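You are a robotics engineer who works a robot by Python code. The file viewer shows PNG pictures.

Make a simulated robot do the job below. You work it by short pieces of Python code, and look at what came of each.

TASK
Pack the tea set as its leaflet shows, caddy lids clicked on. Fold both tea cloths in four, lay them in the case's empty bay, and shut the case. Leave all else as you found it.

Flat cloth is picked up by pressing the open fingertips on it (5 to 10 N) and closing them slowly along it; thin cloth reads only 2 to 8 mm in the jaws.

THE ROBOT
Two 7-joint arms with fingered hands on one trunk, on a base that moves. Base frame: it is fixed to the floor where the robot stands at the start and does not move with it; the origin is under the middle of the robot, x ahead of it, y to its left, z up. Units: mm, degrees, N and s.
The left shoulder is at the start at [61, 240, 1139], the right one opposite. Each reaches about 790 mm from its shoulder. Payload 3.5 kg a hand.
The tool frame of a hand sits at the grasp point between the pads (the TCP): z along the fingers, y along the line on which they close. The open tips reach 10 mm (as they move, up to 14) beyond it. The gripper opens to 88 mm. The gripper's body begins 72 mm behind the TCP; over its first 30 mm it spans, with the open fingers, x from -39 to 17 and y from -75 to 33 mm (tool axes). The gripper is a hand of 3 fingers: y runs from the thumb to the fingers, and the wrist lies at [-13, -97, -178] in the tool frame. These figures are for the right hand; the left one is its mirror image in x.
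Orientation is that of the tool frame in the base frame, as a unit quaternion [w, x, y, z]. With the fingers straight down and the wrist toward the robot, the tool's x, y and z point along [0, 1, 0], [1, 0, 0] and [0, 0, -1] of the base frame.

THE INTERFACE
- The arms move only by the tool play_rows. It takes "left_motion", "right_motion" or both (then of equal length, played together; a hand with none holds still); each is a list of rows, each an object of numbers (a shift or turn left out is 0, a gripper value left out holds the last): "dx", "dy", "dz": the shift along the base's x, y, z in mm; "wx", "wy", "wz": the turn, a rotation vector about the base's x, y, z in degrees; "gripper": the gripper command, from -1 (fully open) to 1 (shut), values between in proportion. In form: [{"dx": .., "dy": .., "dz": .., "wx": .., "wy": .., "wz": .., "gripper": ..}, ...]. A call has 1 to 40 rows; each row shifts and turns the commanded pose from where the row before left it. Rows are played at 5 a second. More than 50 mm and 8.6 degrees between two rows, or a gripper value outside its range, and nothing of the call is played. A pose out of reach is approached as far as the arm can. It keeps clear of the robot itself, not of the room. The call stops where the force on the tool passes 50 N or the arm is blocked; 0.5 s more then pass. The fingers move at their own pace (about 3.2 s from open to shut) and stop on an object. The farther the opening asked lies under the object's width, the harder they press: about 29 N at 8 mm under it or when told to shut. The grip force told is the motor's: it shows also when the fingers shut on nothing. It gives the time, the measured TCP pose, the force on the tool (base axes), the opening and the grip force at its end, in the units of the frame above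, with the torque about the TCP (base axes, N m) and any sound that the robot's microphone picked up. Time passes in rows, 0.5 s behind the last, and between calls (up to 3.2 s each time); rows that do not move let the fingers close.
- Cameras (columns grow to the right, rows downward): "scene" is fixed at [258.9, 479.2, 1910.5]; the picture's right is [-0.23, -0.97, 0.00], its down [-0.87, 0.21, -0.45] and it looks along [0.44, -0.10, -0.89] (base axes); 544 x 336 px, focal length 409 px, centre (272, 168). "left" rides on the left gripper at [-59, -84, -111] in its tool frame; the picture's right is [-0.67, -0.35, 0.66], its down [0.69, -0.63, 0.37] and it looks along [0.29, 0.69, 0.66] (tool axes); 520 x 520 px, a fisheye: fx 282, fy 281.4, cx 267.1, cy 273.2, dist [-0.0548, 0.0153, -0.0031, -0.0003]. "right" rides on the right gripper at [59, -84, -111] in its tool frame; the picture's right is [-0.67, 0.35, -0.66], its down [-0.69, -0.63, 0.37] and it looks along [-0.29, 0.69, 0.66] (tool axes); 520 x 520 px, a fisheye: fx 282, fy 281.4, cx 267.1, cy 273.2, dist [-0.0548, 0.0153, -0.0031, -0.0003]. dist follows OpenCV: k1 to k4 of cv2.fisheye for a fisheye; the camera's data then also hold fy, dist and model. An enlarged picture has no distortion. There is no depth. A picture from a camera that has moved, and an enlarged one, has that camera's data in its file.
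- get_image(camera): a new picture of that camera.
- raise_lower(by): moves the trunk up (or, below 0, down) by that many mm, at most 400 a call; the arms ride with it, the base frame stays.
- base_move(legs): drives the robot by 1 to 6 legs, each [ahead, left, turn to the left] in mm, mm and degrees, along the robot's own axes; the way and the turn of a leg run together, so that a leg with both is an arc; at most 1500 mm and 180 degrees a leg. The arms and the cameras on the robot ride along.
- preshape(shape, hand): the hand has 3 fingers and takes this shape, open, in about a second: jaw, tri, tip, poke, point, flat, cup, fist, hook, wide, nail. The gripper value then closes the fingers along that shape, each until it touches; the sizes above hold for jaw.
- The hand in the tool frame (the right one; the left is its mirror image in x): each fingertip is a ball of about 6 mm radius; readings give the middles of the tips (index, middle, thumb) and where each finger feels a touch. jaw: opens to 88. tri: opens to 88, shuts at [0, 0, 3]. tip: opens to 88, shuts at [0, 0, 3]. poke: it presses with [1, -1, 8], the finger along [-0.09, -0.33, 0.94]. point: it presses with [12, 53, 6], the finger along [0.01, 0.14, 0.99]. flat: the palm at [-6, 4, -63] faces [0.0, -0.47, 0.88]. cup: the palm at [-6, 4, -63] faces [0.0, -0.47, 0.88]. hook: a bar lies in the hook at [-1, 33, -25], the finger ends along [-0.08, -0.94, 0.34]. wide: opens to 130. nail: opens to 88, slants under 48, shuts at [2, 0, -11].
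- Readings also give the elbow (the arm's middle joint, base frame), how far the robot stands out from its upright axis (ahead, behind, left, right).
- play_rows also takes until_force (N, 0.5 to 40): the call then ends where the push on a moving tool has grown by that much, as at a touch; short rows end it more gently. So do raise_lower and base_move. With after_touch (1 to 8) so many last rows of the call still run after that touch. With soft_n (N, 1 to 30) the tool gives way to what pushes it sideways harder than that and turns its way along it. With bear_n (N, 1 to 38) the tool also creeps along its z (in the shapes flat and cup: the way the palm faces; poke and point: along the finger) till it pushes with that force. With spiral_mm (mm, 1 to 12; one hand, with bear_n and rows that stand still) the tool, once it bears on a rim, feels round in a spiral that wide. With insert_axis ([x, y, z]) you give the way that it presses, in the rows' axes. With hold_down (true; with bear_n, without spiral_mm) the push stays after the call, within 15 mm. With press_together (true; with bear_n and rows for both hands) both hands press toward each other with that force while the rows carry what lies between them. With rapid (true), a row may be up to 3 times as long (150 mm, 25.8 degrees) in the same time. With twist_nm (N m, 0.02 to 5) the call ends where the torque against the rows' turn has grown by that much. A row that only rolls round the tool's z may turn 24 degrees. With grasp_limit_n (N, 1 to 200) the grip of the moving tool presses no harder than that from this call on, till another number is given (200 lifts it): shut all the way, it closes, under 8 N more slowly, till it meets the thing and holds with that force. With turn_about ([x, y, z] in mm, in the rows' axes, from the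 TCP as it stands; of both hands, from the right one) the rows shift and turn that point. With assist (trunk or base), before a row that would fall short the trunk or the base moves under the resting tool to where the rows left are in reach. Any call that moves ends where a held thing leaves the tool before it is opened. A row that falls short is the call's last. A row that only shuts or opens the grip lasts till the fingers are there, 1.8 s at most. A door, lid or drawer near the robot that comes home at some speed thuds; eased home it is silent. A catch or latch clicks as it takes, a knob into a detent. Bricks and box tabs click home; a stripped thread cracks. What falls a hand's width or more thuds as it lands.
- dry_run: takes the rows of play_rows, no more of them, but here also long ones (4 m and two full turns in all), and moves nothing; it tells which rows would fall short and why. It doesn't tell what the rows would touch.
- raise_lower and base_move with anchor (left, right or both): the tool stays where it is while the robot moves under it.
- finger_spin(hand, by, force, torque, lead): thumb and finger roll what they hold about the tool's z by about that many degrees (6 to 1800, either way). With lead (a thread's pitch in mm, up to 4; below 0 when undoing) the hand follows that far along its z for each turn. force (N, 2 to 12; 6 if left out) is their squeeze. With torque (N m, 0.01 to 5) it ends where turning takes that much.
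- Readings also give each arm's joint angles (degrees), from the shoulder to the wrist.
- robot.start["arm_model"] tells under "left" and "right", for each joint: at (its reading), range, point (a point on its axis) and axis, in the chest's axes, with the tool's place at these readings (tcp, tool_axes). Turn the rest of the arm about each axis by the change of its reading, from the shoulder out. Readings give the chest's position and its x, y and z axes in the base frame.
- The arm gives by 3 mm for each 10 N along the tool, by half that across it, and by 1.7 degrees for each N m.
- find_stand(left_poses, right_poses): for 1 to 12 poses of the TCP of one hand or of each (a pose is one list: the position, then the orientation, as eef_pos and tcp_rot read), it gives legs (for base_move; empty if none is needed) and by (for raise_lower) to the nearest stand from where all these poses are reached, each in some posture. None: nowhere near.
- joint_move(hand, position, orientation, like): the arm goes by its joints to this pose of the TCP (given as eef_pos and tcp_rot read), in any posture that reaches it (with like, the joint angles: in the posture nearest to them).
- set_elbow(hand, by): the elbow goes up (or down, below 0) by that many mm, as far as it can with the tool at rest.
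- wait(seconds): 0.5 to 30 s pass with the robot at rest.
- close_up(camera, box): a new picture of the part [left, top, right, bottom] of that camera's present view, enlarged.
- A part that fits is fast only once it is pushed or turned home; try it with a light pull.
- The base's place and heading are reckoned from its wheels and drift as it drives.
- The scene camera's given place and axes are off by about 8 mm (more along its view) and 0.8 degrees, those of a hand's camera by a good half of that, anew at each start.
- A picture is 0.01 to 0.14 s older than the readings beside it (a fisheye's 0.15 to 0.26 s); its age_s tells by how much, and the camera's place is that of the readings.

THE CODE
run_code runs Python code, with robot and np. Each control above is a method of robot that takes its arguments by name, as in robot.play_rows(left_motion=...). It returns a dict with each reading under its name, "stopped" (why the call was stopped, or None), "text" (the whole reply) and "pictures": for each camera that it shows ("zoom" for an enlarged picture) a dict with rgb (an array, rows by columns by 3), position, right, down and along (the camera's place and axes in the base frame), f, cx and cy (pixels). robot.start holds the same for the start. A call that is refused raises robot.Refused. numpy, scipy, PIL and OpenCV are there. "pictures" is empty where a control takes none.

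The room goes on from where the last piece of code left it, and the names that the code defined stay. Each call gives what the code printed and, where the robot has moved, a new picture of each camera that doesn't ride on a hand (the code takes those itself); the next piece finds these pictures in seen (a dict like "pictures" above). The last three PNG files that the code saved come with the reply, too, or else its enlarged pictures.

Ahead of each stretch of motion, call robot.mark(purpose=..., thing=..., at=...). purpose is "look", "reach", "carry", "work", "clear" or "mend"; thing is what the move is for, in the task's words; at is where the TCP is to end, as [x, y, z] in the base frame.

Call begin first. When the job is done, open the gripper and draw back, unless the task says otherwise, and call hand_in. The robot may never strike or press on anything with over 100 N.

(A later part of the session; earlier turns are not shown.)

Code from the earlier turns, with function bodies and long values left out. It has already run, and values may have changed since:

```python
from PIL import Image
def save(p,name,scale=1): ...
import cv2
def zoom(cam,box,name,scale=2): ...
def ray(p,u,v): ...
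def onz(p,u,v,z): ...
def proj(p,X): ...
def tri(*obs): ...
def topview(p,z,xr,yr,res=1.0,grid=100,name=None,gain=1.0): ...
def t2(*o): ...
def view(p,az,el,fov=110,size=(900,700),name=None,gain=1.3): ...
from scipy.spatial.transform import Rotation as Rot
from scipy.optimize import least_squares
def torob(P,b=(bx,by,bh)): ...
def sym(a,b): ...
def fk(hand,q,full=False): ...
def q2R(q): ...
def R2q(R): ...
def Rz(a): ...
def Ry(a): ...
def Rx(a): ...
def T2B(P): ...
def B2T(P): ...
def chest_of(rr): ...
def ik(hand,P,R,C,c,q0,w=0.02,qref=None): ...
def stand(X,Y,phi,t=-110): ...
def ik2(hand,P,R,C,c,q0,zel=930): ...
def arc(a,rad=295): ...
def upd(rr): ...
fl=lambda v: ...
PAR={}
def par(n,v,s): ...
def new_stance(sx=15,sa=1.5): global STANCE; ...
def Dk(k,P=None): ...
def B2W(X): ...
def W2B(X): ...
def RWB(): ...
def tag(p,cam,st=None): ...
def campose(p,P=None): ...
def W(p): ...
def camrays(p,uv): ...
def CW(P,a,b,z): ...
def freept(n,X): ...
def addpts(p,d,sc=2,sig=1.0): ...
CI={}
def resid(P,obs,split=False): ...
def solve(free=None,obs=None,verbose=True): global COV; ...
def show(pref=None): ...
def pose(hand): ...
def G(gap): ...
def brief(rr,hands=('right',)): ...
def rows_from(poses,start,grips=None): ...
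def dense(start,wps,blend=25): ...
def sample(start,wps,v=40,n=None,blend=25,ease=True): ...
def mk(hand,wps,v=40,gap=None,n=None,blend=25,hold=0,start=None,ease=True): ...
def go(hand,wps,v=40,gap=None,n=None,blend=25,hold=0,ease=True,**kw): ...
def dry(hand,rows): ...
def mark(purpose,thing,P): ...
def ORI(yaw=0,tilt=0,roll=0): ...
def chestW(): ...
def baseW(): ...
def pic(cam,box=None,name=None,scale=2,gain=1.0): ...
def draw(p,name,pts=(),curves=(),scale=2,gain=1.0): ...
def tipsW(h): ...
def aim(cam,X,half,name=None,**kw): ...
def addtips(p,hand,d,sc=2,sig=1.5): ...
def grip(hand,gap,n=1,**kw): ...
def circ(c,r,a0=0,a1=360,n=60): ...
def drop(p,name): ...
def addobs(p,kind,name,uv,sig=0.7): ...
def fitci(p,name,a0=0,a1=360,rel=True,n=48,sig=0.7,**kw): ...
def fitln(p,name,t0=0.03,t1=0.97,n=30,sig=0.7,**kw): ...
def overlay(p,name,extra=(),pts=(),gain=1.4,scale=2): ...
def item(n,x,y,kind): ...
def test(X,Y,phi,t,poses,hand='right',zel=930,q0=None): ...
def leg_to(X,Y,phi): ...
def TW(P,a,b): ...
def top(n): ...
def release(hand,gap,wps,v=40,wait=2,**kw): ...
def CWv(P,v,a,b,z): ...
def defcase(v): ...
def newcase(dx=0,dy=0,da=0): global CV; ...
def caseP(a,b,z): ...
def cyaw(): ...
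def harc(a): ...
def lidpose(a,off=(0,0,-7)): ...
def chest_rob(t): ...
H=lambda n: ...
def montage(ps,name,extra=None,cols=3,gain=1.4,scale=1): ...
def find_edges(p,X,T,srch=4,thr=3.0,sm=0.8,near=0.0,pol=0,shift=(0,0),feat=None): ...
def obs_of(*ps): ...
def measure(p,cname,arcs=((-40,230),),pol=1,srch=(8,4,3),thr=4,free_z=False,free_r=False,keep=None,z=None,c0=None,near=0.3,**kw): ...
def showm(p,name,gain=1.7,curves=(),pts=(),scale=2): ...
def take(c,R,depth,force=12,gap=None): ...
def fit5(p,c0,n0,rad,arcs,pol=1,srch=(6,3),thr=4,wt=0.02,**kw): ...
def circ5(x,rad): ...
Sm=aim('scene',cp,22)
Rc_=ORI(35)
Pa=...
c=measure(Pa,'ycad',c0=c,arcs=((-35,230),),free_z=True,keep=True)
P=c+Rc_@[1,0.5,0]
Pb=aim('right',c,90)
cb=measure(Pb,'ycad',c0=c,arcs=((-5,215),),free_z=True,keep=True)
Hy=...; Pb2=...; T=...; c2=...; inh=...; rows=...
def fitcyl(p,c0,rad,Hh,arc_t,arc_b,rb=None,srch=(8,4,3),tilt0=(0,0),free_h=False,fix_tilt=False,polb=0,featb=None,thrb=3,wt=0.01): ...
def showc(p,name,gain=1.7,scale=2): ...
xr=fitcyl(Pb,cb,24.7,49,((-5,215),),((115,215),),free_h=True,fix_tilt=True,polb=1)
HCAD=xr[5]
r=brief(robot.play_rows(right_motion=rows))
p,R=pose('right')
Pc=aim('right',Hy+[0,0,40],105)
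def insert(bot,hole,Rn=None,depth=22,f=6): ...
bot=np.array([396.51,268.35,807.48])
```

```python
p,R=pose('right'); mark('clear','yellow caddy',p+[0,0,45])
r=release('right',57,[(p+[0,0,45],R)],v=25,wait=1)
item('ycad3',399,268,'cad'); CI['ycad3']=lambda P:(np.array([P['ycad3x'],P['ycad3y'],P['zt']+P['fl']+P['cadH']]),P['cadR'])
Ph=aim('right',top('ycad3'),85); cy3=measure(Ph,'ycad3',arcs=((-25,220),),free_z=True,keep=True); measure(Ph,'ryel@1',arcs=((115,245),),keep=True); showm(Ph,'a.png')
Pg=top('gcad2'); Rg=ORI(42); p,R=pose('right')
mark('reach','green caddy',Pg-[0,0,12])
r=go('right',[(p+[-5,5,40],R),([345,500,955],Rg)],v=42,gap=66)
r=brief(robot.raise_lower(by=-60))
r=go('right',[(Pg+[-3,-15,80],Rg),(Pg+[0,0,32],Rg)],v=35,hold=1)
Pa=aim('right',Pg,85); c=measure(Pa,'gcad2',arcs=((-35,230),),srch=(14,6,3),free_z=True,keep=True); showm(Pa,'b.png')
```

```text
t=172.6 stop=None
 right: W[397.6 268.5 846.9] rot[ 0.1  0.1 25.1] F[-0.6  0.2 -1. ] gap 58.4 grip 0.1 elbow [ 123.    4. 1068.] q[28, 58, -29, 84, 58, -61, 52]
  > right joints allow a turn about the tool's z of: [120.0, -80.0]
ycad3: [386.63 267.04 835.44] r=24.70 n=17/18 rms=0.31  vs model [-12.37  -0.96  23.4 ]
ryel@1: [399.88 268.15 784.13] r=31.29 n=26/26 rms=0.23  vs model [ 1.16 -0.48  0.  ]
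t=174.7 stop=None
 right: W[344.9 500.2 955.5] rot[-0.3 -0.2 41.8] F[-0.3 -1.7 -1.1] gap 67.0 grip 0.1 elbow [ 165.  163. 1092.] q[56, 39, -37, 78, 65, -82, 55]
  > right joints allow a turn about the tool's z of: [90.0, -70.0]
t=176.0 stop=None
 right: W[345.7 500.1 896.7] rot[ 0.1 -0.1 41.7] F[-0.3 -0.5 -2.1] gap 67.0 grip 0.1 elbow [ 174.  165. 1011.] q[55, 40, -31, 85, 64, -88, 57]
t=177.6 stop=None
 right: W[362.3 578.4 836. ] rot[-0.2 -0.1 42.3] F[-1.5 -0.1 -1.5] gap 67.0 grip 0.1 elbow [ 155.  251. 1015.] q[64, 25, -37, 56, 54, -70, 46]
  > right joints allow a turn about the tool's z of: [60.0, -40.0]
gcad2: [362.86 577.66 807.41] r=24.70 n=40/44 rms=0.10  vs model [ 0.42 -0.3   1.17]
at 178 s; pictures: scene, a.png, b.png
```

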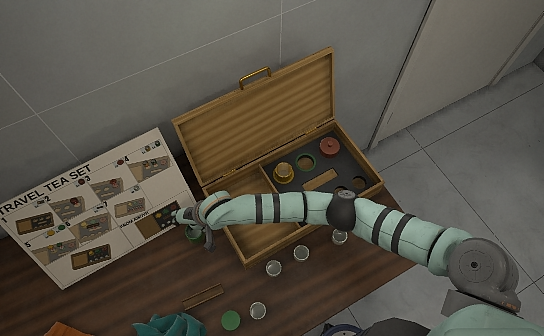

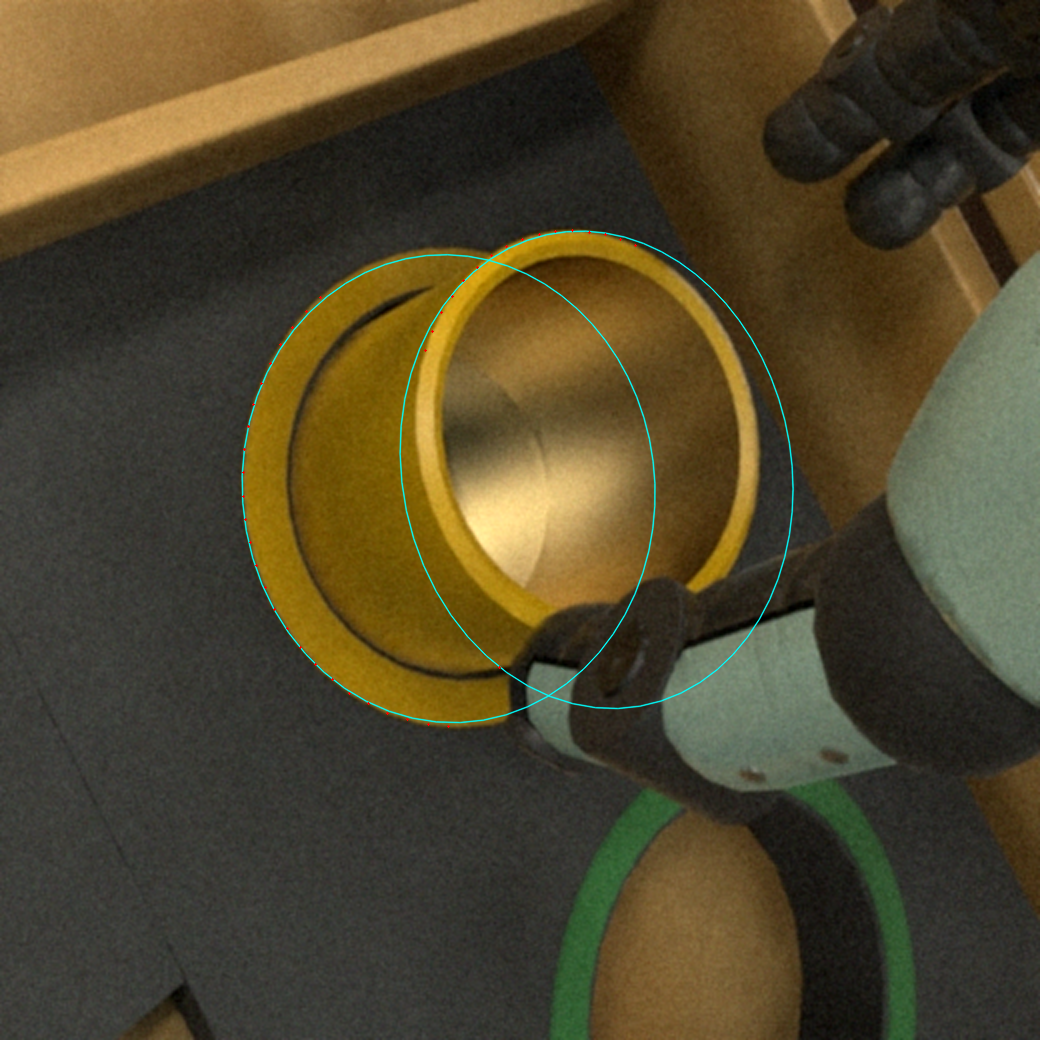

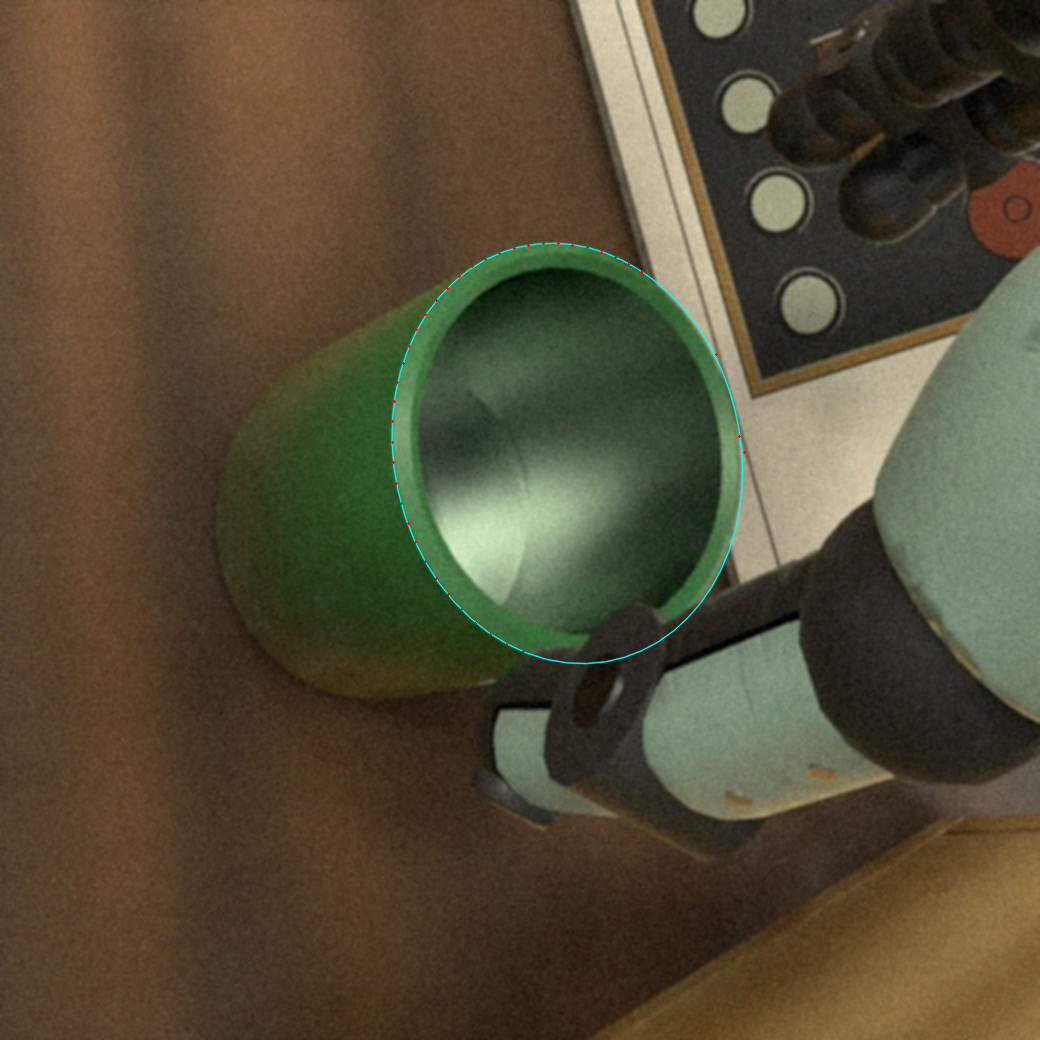

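```python
Ph['meas']=[]; cy3=measure(Ph,'ycad3',arcs=((-25,220),),srch=(14,8)); cy3=measure(Ph,'ycad3',c0=cy3,arcs=((-25,220),),srch=(5,3),free_z=True,keep=True); drop(Ph,'ryel@1')
P=c+Rg@[1.3,-0.3,0]
r=go('right',[(np.r_[P[:2],c[2]+12],Rg),(P-[0,0,10],Rg)],v=15,blend=5,until_force=7)
if not r['stopped']:
    grip('right',0,n=2,grasp_limit_n=14)
    Pb2=aim('right',c,90); c2=measure(Pb2,'gcad2',c0=c,arcs=((5,205),),srch=(12,6)); c2=measure(Pb2,'gcad2',c0=c2,arcs=((5,205),),srch=(5,3),free_z=True)
    p,R=pose('right'); inh=R.T@(c2-p); zg=p[2]; print('in hand',inh)
    Hg=H('grn'); Ry_=ORI(25); T=np.r_[(Hg-Ry_@inh)[:2],zg+27+22]
    wps=[(p+[0,0,55],R),(p+[-5,-20,100],R),(T+[-20,45,48],Ry_),(T+[0,0,35],Ry_),(T,Ry_)]
    mark('carry','green caddy (into the green-ringed hole)',T-[0,0,44])
    r=go('right',wps,v=40,blend=15,hold=1)
    p,R=pose('right'); Pc=aim('right',Hg+[0,0,40],105)
    x2=fitcyl(Pc,p+R@inh,24.7,HCAD,((5,205),),((115,215),),polb=1,featb=lambda im:im[...,1]*2-im[...,0]*0.8)
    ch=measure(Pc,'rgrn@1',arcs=((80,280),),srch=(8,3)); measure(Pc,'rgrn@1',arcs=((80,280),),c0=ch,srch=(5,3),free_z=True); showc(Pc,'a.png',2); print(p)
```

```text
ycad3: [403.47 268.48 812.05] r=24.70 n=33/47 rms=0.28  vs model [4.47 0.48 0.  ]
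ycad3: [399.65 268.12 817.01] r=24.70 n=49/49 rms=0.06  vs model [0.65 0.12 4.96]
t=179.7 stop=None
 right: W[361.2 578.4 797.5] rot[-0.2 -0.1 41.8] F[-0.7 -0.9 -1.2] gap 67.0 grip 0.0 elbow [ 145.  259. 1005.] q[62, 23, -38, 51, 50, -63, 43]
  > right joints allow a turn about the tool's z of: [50.0, -40.0]
t=181.6 stop=None
 right: W[361.3 578.5 797.7] rot[-0.2 -0.1 41.8] F[-0.7 -0.9 -1.2] gap 40.0 grip 13.7 elbow [ 145.  259. 1005.] q[62, 23, -38, 51, 50, -63, 43]
  > left_mean force: [0.05, 0.57, -0.06]
  > right_mean force: [-0.56, -0.93, -1.19]
  > right_touch: [[4.5, 21.8, 3.6], [-8.3, 21.1, 2.9], [1.0, -25.4, 3.1]]
  > right joints allow a turn about the tool's z of: [50.0, -40.0]
gcad2: [363.9  578.22 807.41] r=24.70 n=36/39 rms=0.11  vs model [1.45 0.26 1.17]
gcad2: [363.99 578.26 807.3 ] r=24.70 n=37/38 rms=0.14  vs model [1.55 0.29 1.05]
in hand [-2.06187633  1.86130741 -9.58520417]
t=185.0 stop=None
 right: W[398.4 188.8 847.1] rot[ 0.3  0.1 25.3] F[-0.3 -0.  -1. ] gap 39.2 grip 14.5 elbow [ 101.  -57. 1028.] q[13, 67, -5, 96, 71, -68, 44]
  > right_touch: [[4.8, 22.1, 2.9], [-7.5, 20.9, 1.9], [0.7, -24.6, 2.9]]
  > right joints allow a turn about the tool's z of: [90.0, -110.0]
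cyl top [400.06, 187.91, 856.85] tilt [0.69, 0.77] H 49.35 bottom [399.4, 188.5, 807.51] n [49, 24] med 0.05
rgrn@1: [400.81 188.48 784.13] r=31.29 n=36/36 rms=0.09  vs model [-0.02 -0.22  0.  ]
rgrn@1: [400.54 188.5  784.88] r=31.29 n=36/36 rms=0.07  vs model [-0.29 -0.19  0.76]
[398.4291024  188.77552329 847.1       ]
at 185 s; pictures: scene, a.png
```

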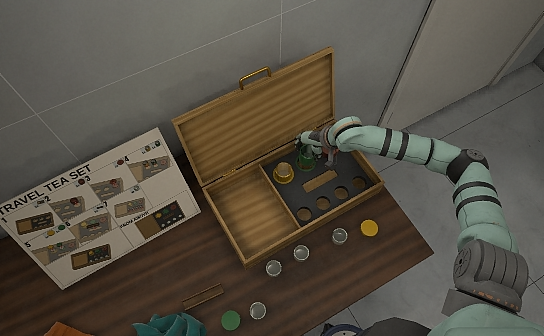

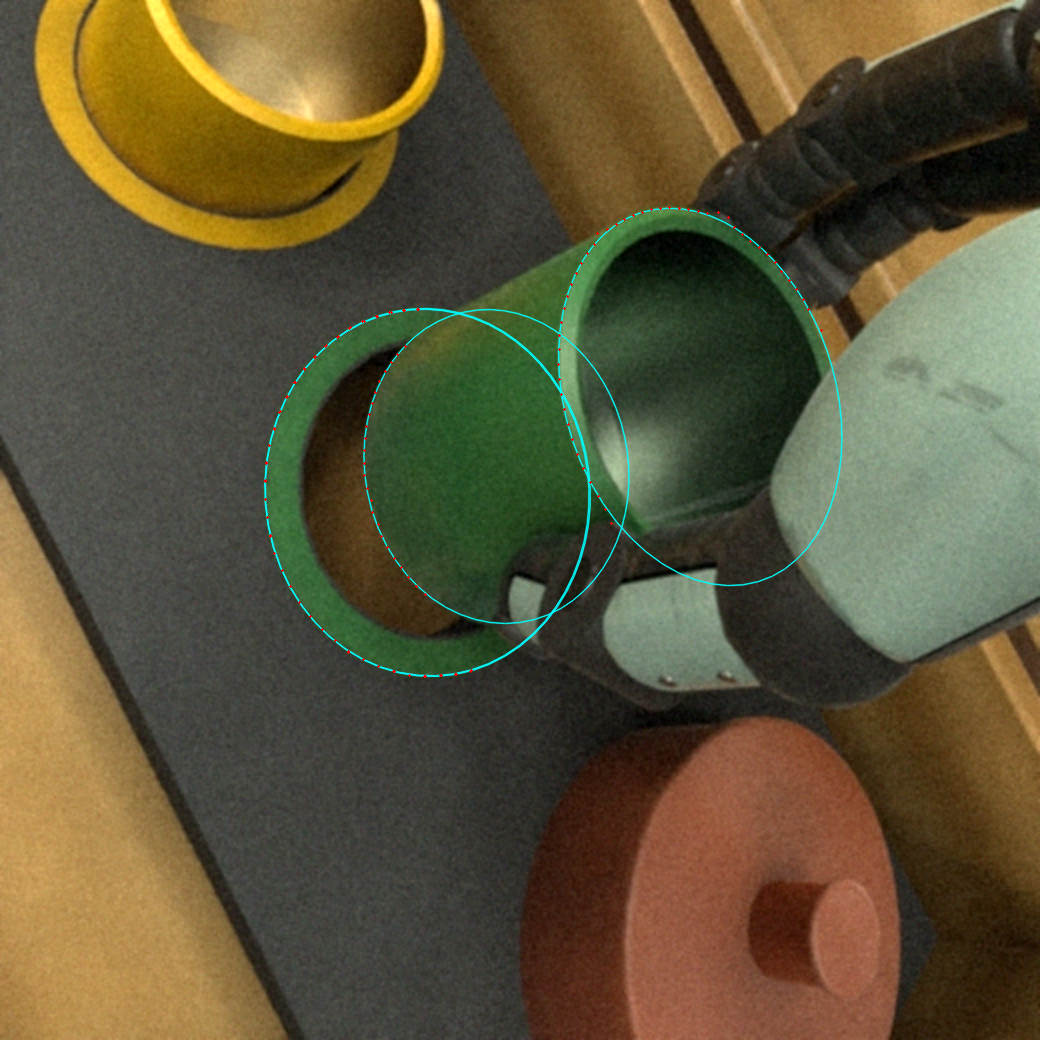

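```python
p,R=pose('right'); Rn=Rot.from_rotvec([-0.5,-0.6,0],degrees=True).as_matrix()@R
d=insert(np.array([399.4,188.5,807.5]),[400.9,188.5,784.8],Rn)
if d>18:
    p,R=pose('right'); mark('clear','green caddy',p+[0,0,45])
    r=release('right',58,[(p+[0,0,45],R)],v=25,wait=1)
    item('gcad3',400.8,188.5,'cad'); CI['gcad3']=lambda P:(np.array([P['gcad3x'],P['gcad3y'],P['zt']+P['fl']+P['cadH']]),P['cadR'])
    def rim(p,n,arcs=((-25,220),),c0=None,keep=False,s0=14,**kw):
        c=measure(p,n,arcs=arcs,c0=c0,srch=(s0,8),**kw); p['meas'].pop(); return measure(p,n,arcs=arcs,c0=c,srch=(6,4,3),free_z=True,keep=keep,**kw)
    Ph=aim('right',top('gcad3'),85); cg3=rim(Ph,'gcad3',keep=True,c0=[400.8,188.5,814.5]); showm(Ph,'a.png')
    Ph2=aim('right',top('ycad3'),55); cy3b=rim(Ph2,'ycad3',arcs=((0,355),),keep=True,c0=[399.5,268.2,814.5]); showm(Ph2,'b.png')
```

```text
t=186.2 stop=None
 right: W[399.4 188.9 828.1] rot[-0.5 -0.2 25.3] F[-1.1 -0.2 -1. ] gap 39.2 grip 14.1 elbow [  97.  -53. 1017.] q[13, 65, -6, 95, 67, -66, 44]
  > right_touch: [[4.2, 22.3, 3.2], [-7.7, 20.9, 3.0], [0.7, -25.1, 2.1]]
  > right joints allow a turn about the tool's z of: [140.0, -110.0]
err [0.14 0.26 0.28]
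t=187.7 stop=stopped in row 5 (right hand): the force on the tool changed by as much as was asked; the commanded pose now lies on the row's line, as far along as the tool got
 right: W[400.1 189.  817.3] rot[-0.5 -0.4 25.3] F[-0.2  0.4 -0.2] gap 39.8 grip 13.8 elbow [  96.  -50. 1012.] q[13, 64, -7, 94, 66, -64, 43]
  > right_touch: [[3.0, 21.8, 3.0], [-7.2, 21.1, 3.7], [1.3, -25.1, 3.0]]
  > right joints allow a turn about the tool's z of: [140.0, -110.0]
  > stopped in row 5 (right hand): the force on the tool changed by as much as was asked; the commanded pose now lies on the row's line, as far along as the tool got
depth 7.1
at 188 s; pictures: scene
```

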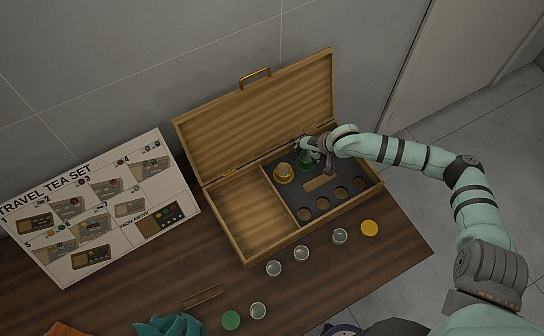

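```python
p,R=pose('right'); Pc=aim('right',Hg+[0,0,20],95)
c=rim(Pc,'gcad2',arcs=((5,205),),c0=p+R@inh,s0=8); ch=measure(Pc,'rgrn@1',arcs=((100,250),),srch=(8,3)); showm(Pc,'a.png',2)
Sm=aim('scene',Hg+[0,0,20],25); draw(Sm,'b.png',gain=1.8)
```

```text
Traceback (most recent call last):
  File "code87", line 3, in <module>
    c=rim(Pc,'gcad2',arcs=((5,205),),c0=p+R@inh,s0=8); ch=measure(Pc,'rgrn@1',arcs=((100,250),),srch=(8,3)); showm(Pc,'a.png',2)
      ^^^
NameError: name 'rim' is not defined
at 188 s; pictures: 324_zoom.png
```

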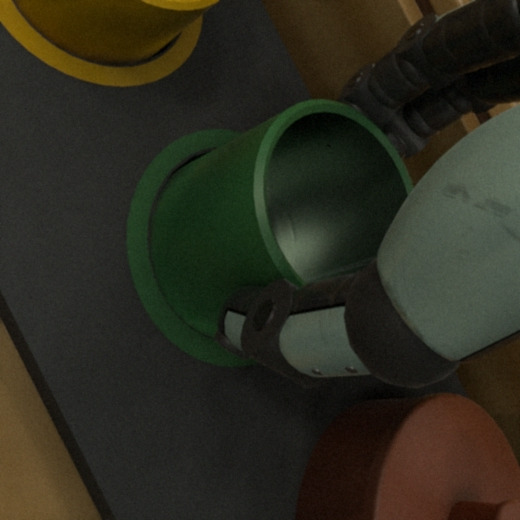

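```python
def rim(p,n,arcs=((-25,220),),c0=None,keep=False,s0=14,**kw):
    c=measure(p,n,arcs=arcs,c0=c0,srch=(s0,8),**kw); p['meas'].pop(); return measure(p,n,arcs=arcs,c0=c,srch=(6,4,3),free_z=True,keep=keep,**kw)
c=rim(Pc,'gcad2',arcs=((5,205),),c0=p+R@inh,s0=8); ch=measure(Pc,'rgrn@1',arcs=((100,250),),srch=(8,3)); showm(Pc,'a.png',2)
Sm=aim('scene',Hg+[0,0,20],25); draw(Sm,'b.png',gain=1.8)
```

```text
gcad2: [401.97 188.21 826.91] r=24.70 n=36/40 rms=0.28  vs model [  39.53 -389.75   20.67]
gcad2: [400.01 187.99 829.04] r=24.70 n=38/39 rms=0.11  vs model [  37.57 -389.98   22.79]
rgrn@1: [401.52 188.36 784.13] r=31.29 n=30/30 rms=0.11  vs model [ 0.7  -0.34  0.  ]
at 188 s; pictures: a.png, b.png
```

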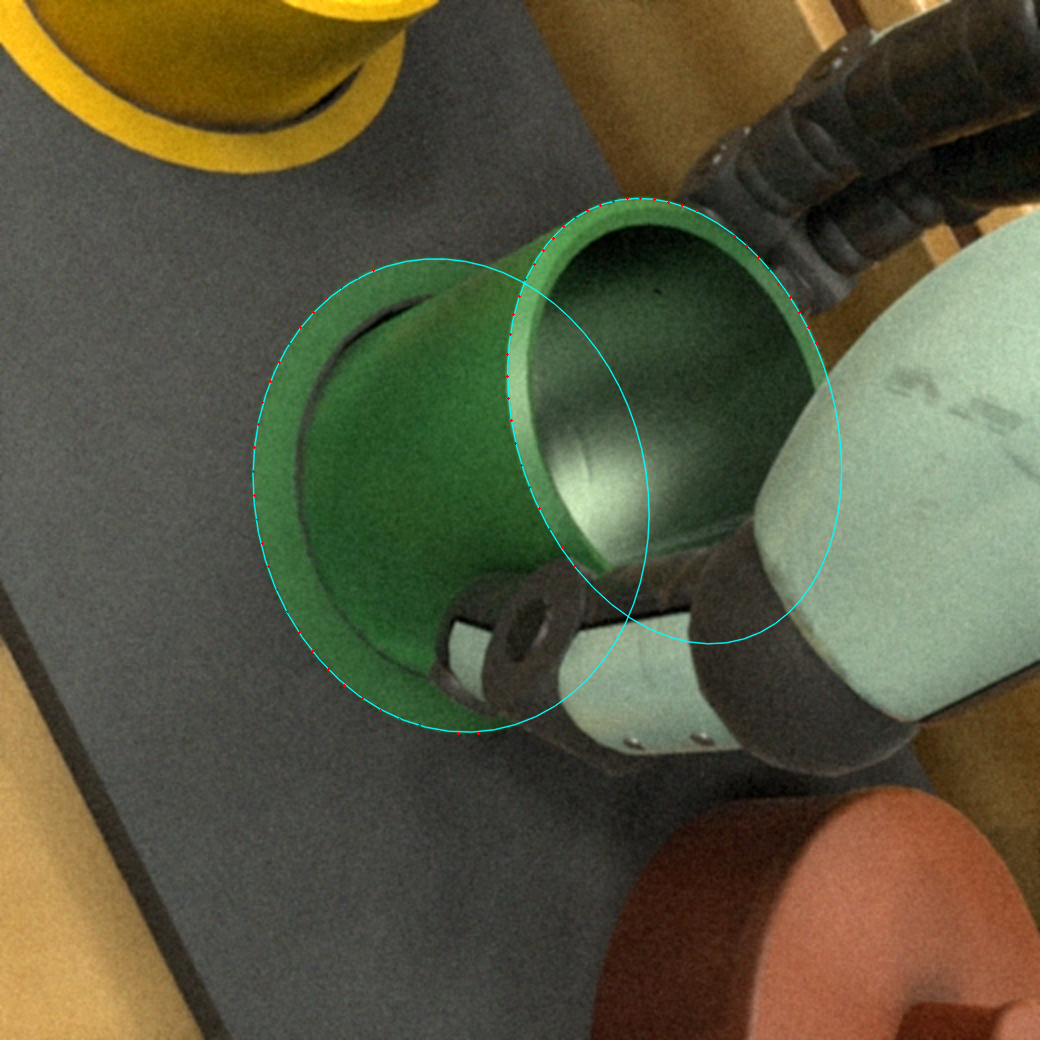

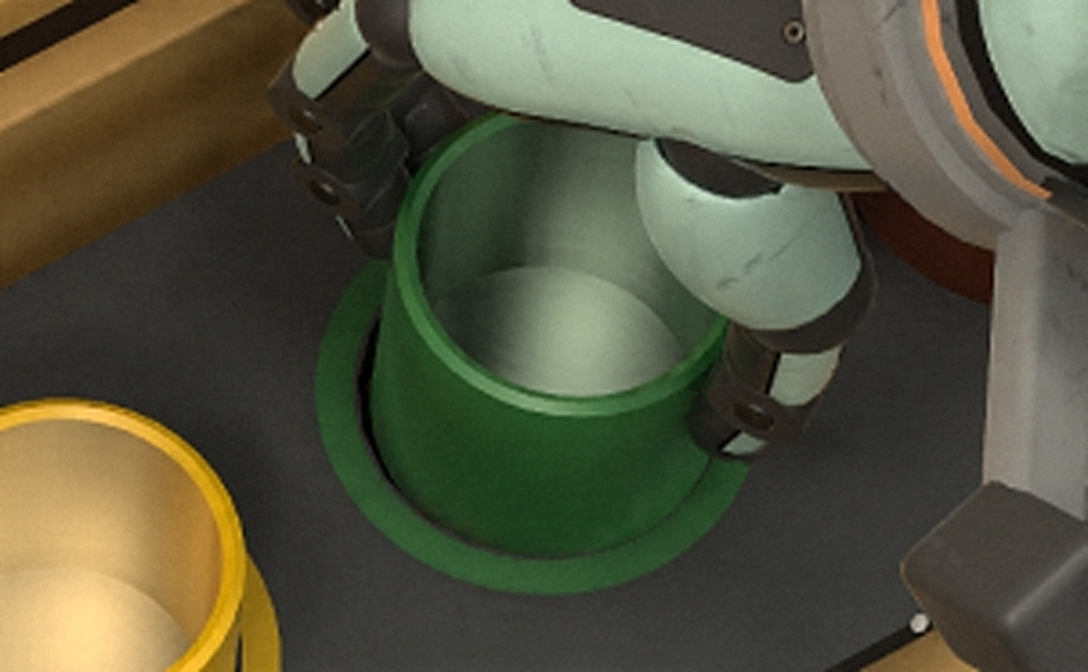

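```python
p,R=pose('right')
r=go('right',[(p+[0.6,0.6,-1],R),(p+[0.6,0.6,-19],R)],v=3,until_force=8,ease=False,blend=0)
p2,R=pose('right'); print('went',p[2]-p2[2])
if p2[2]<805:
    mark('clear','green caddy',p2+[0,0,45])
    r=release('right',58,[(p2+[0,0,45],R)],v=25,wait=1)
    item('gcad3',400.8,188.5,'cad'); CI['gcad3']=lambda P:(np.array([P['gcad3x'],P['gcad3y'],P['zt']+P['fl']+P['cadH']]),P['cadR'])
    Ph=aim('right',top('gcad3'),85); cg3=rim(Ph,'gcad3',keep=True,c0=[400.8,188.5,814.5]); showm(Ph,'a.png')
    Ph2=aim('right',top('ycad3'),55); cy3b=rim(Ph2,'ycad3',arcs=((0,355),),keep=True,c0=[399.5,268.2,814.5]); showm(Ph2,'b.png')
```

```text
t=189.3 stop=None
 right: W[400.3 190.  802.7] rot[-0.5 -0.5 25.3] F[ 1.6 -1.5  6.6] gap 39.8 grip 14.5 elbow [  94.  -46. 1003.] q[13, 62, -8, 92, 64, -62, 41]
  > right_touch: [[4.0, 22.9, 4.3], [-8.8, 21.8, 2.7], [-0.1, -26.1, 3.0]]
  > right joints allow a turn about the tool's z of: [140.0, -100.0]
went 14.599999999999909
t=192.4 stop=None
 right: W[400.1 190.2 843.7] rot[-0.5 -0.4 25.3] F[-1.6 -1.2 -0.8] gap 58.8 grip 0.1 elbow [ 101.  -55. 1026.] q[13, 67, -6, 96, 69, -67, 45]
  > right joints allow a turn about the tool's z of: [100.0, -110.0]
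gcad3: [402.18 189.37 814.5 ] r=24.70 n=49/49 rms=0.07  vs model [1.38 0.87 2.45]
gcad3: [402.11 189.36 814.59] r=24.70 n=49/49 rms=0.06  vs model [1.31 0.86 2.54]
ycad3: [400.13 270.31 814.5 ] r=24.70 n=71/71 rms=0.17  vs model [1.13 2.31 2.45]
ycad3: [399.69 270.06 815.12] r=24.70 n=71/71 rms=0.13  vs model [0.69 2.06 3.08]
at 192 s; pictures: scene, a.png, b.png
```

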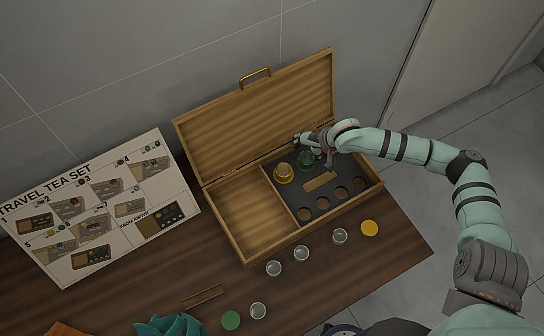

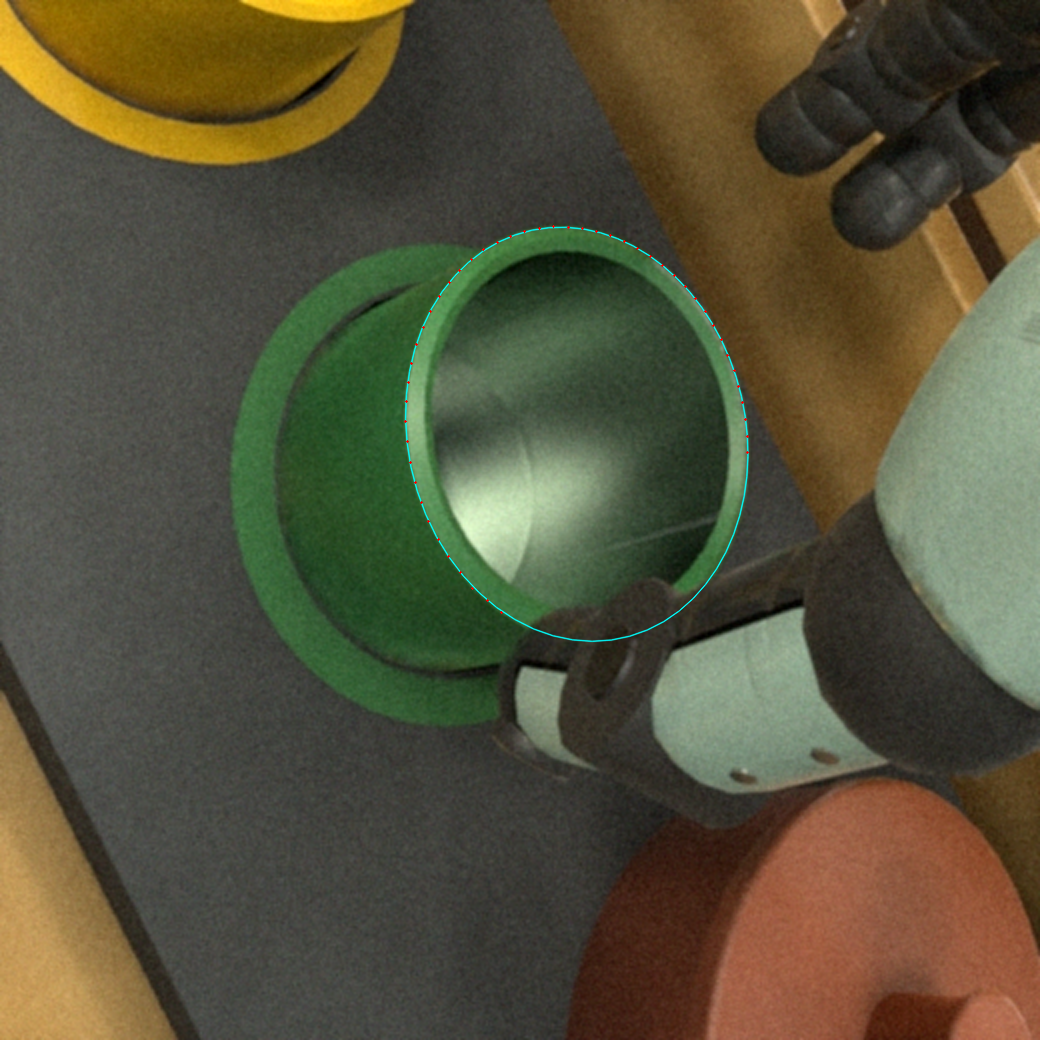

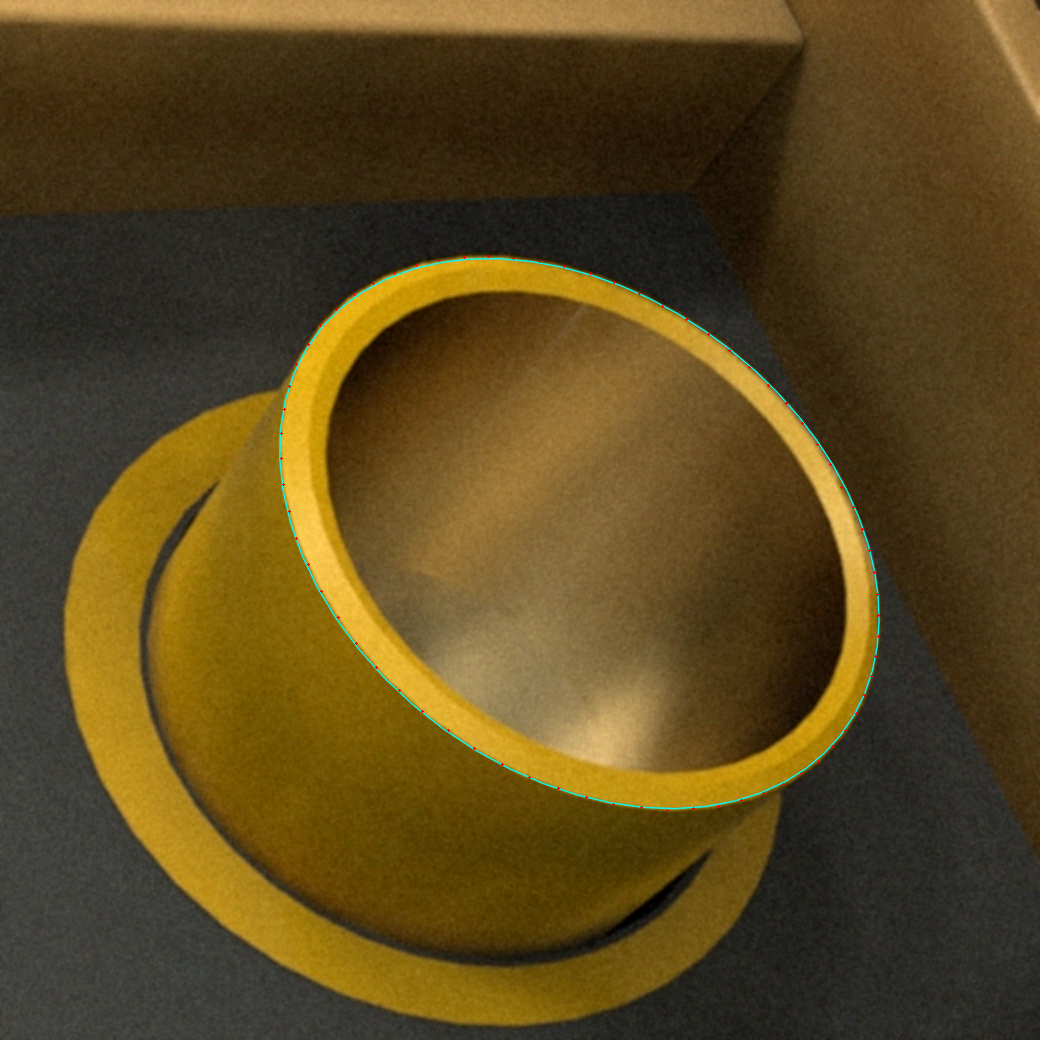

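```python
Pl=top('ylid'); Rl=ORI(25); p,R=pose('right'); print(Pl)
wps=[(p+[-15,0,25],R),([230,160,872],Rl),(Pl+[10,3,80],Rl),(Pl+[0,0,35],Rl)]
rows=mk('right',wps,v=40,blend=15,gap=64,hold=1); d=robot.dry_run(right_motion=rows); print(d['text'])
if d['text'].startswith('every row'):
    mark('reach','yellow caddy lid',Pl)
    brief(robot.play_rows(right_motion=rows))
    PAR['lidR']=24.7
    Pa=aim('right',Pl,85); c=rim(Pa,'ylid',arcs=((-35,230),),keep=True)
    xl=fitcyl(Pa,c,24.7,10,((-35,230),),((120,235),),free_h=True,fix_tilt=True,polb=1); showc(Pa,'a.png')
```

```text
[134.93620389 136.42665051 774.09346427]
right hand would fall short: row 8 (row 8: joint 1, 4 at its end (1 is at the shoulder); short by 12.0 mm and 1.0 degrees; another posture of the arm reaches the last pose; with assist the robot looks for a place from which the rows are in reach)
right fingertips at the last pose, as now bent (base frame): [[576.0, 112.0, 806.0], [585.0, 101.0, 806.0], [523.0, 64.0, 806.0]]
at 192 s; pictures: scene
```

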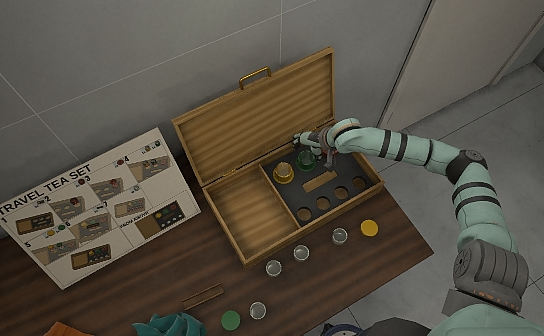

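```python
for yaw in (40,55):
    Rl=ORI(yaw)
    wps=[(p+[-15,0,14],R),([230,150,856],Rl),(Pl+[18,3,72],Rl),(Pl+[0,0,35],Rl)]
    rows=mk('right',wps,v=40,blend=12,gap=64,hold=1)
    back=mk('right',[(Pl-[0,0,1],Rl),(Pl+[0,0,45],Rl),(Pl+[22,5,88],Rl),([300,200,870],ORI(30)),([399,269,850],ORI(25))],v=40,blend=12,start=(Pl+[0,0,35],Rl))
    d=robot.dry_run(right_motion=rows+back); print(yaw,len(rows),d['text'])
```

```text
40 10 every row is in reach
right fingertips at the last pose, as now bent (base frame): [[803.0, 301.0, 847.0], [812.0, 290.0, 847.0], [750.0, 253.0, 847.0]]
55 10 every row is in reach
right fingertips at the last pose, as now bent (base frame): [[803.0, 301.0, 847.0], [812.0, 290.0, 847.0], [750.0, 253.0, 847.0]]
at 192 s; pictures: scene
```

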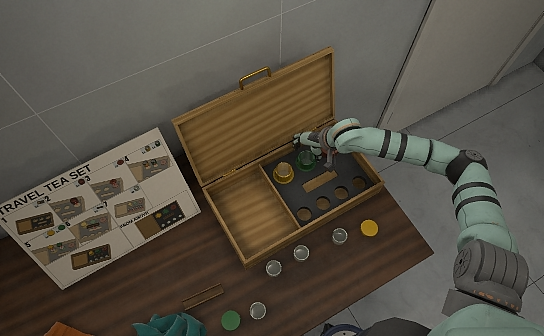

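```python
Rl=ORI(40)
wps=[(p+[-15,0,14],R),([230,150,858],Rl),(Pl+[18,3,75],Rl),(Pl+[0,0,35],Rl)]
mark('reach','yellow caddy lid',Pl)
r=go('right',wps,v=36,blend=10,gap=64,hold=1)
PAR['lidR']=24.7
Pa=aim('right',Pl,85); c=rim(Pa,'ylid',arcs=((-35,230),),keep=True)
xl=fitcyl(Pa,c,24.7,10,((-35,230),),((120,235),),free_h=True,fix_tilt=True,polb=1); showc(Pa,'a.png')
```

```text
t=194.8 stop=None
 right: W[134.6 135.7 809.3] rot[ 0.3 -0.  39.7] F[-0.5 -0.1  0. ] gap 64.4 grip 0.0 elbow [-114. -154. 1038.] q[-42, 53, 15, 140, 54, -56, 35]
  > right joints allow a turn about the tool's z of: [10.0, -30.0]
ylid: [135.56 137.02 774.09] r=24.70 n=40/53 rms=0.31  vs model [0.63 0.6  0.  ]
ylid: [137.25 137.65 770.9 ] r=24.70 n=53/53 rms=0.14  vs model [ 2.31  1.22 -3.2 ]
cyl top [137.16, 137.61, 771.02] tilt [0.0, 0.0] H 11.48 bottom [137.16, 137.61, 759.54] n [66, 28] med 0.06
at 195 s; pictures: scene, a.png
```

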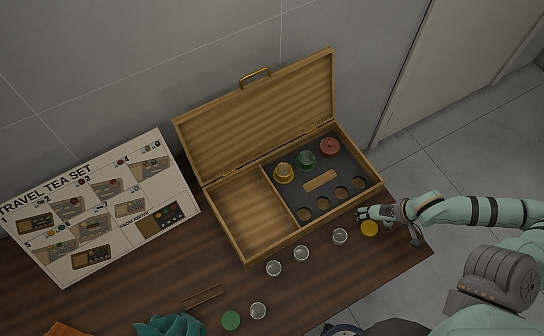

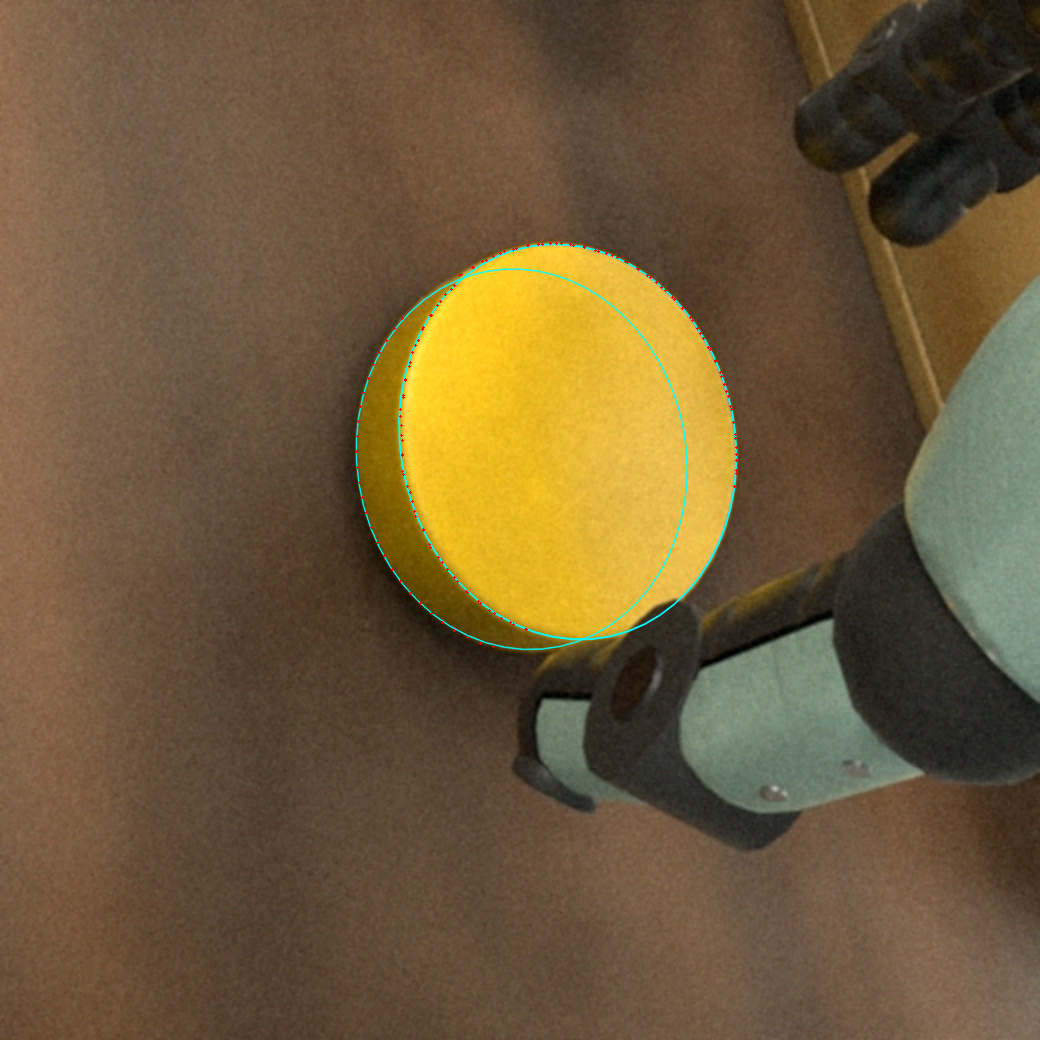

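```python
def twoview(ps):
    D=[]
    for p in ps:
        c,rad,uv=p['meas'][-1]; w=W(p); D.append((w['position'],np.array([ray(w,u,v)[1] for u,v in uv])))
    def f(x): return np.concatenate([np.hypot(*((o+d*((x[2]-o[2])/d[:,2])[:,None])[:,:2]-x[:2]).T)-x[3] for o,d in D])
    s=least_squares(f,np.r_[c,rad],loss='cauchy',f_scale=0.2); print('twoview',s.x.round(2),np.median(abs(s.fun)).round(2)); return s.x
c=np.array([135.8,137.1,773.5]); P=c+Rl@[1.5,-0.3,0]
r=go('right',[(np.r_[P[:2],c[2]+14],Rl),(np.r_[P[:2],772.5],Rl)],v=15,blend=5,until_force=7)
Pb=aim('right',c,90); cb=rim(Pb,'ylid',arcs=((-15,220),),c0=c,keep=True); x=twoview([Pa,Pb])
xl=fitcyl(Pb,x[:3],x[3],10,((-15,220),),((120,215),),rb=24.7,free_h=True,fix_tilt=True,polb=1); showc(Pb,'a.png')
```

```text
t=196.7 stop=None
 right: W[135.1 138.3 772.5] rot[-0.2 -0.1 40.1] F[ 0.4 -0.5  0.2] gap 64.4 grip 0.0 elbow [-119. -144. 1014.] q[-39, 49, 9, 135, 48, -53, 31]
  > right joints allow a turn about the tool's z of: [80.0, -30.0]
ylid: [138.73 137.78 773.5 ] r=24.70 n=47/47 rms=0.19  vs model [ 3.8   1.36 -0.59]
ylid: [139.36 137.98 772.81] r=24.70 n=47/47 rms=0.15  vs model [ 4.42  1.56 -1.28]
twoview [127.52 136.87 785.42  22.16] 0.1
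cyl top [128.65, 137.16, 784.33] tilt [0.0, 0.0] H 10.0 bottom [128.65, 137.16, 774.33] n [58, 0] med 0.04
at 197 s; pictures: scene, a.png
```

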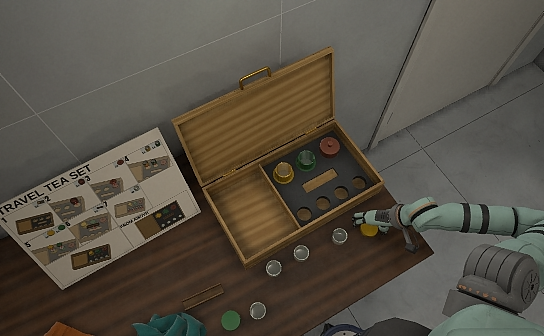

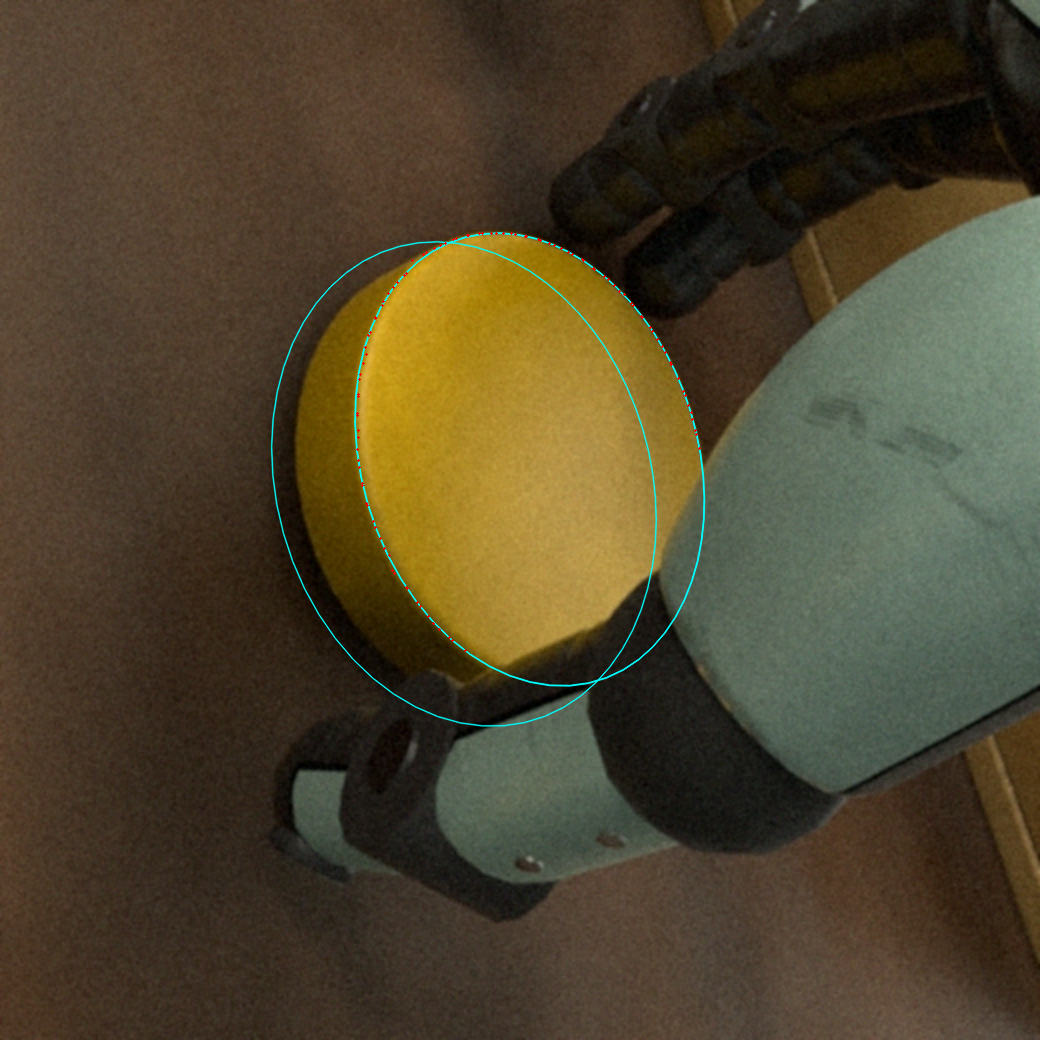

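```python
Pb3=aim('right',c,90); cb=rim(Pb3,'ylid',arcs=((-15,220),),c0=cb)
for q in (Pa,Pb,Pb3):
    o,Rc=campose(q); pt,Rt=q['tool']; print(q['age_s'],Rt.T@(np.array(q['position'])-pt),(Rt.T@np.array(q['along'])).round(4))
Sm=aim('scene',c,30); measure(Sm,'ylid',arcs=((60,200),),srch=(6,3)); showm(Sm,'a.png',pts=tipsW('right'))
```

```text
ylid: [139.39 137.96 772.81] r=24.70 n=47/47 rms=0.16  vs model [ 4.45  1.54 -1.28]
ylid: [139.49 138.   772.7 ] r=24.70 n=47/47 rms=0.15  vs model [ 4.56  1.57 -1.39]
0.201 [  59.43612302  -83.70794667 -110.98980559] [-0.2856  0.6937  0.6613]
0.224 [  59.19217267  -84.00973065 -111.03149035] [-0.285   0.6943  0.6609]
0.224 [  59.19217267  -84.00973065 -111.03149035] [-0.285   0.6943  0.6609]
ylid: [134.97 136.14 774.09] r=24.70 n=20/21 rms=0.16  vs model [ 0.04 -0.29  0.  ]
at 197 s; pictures: a.png
```

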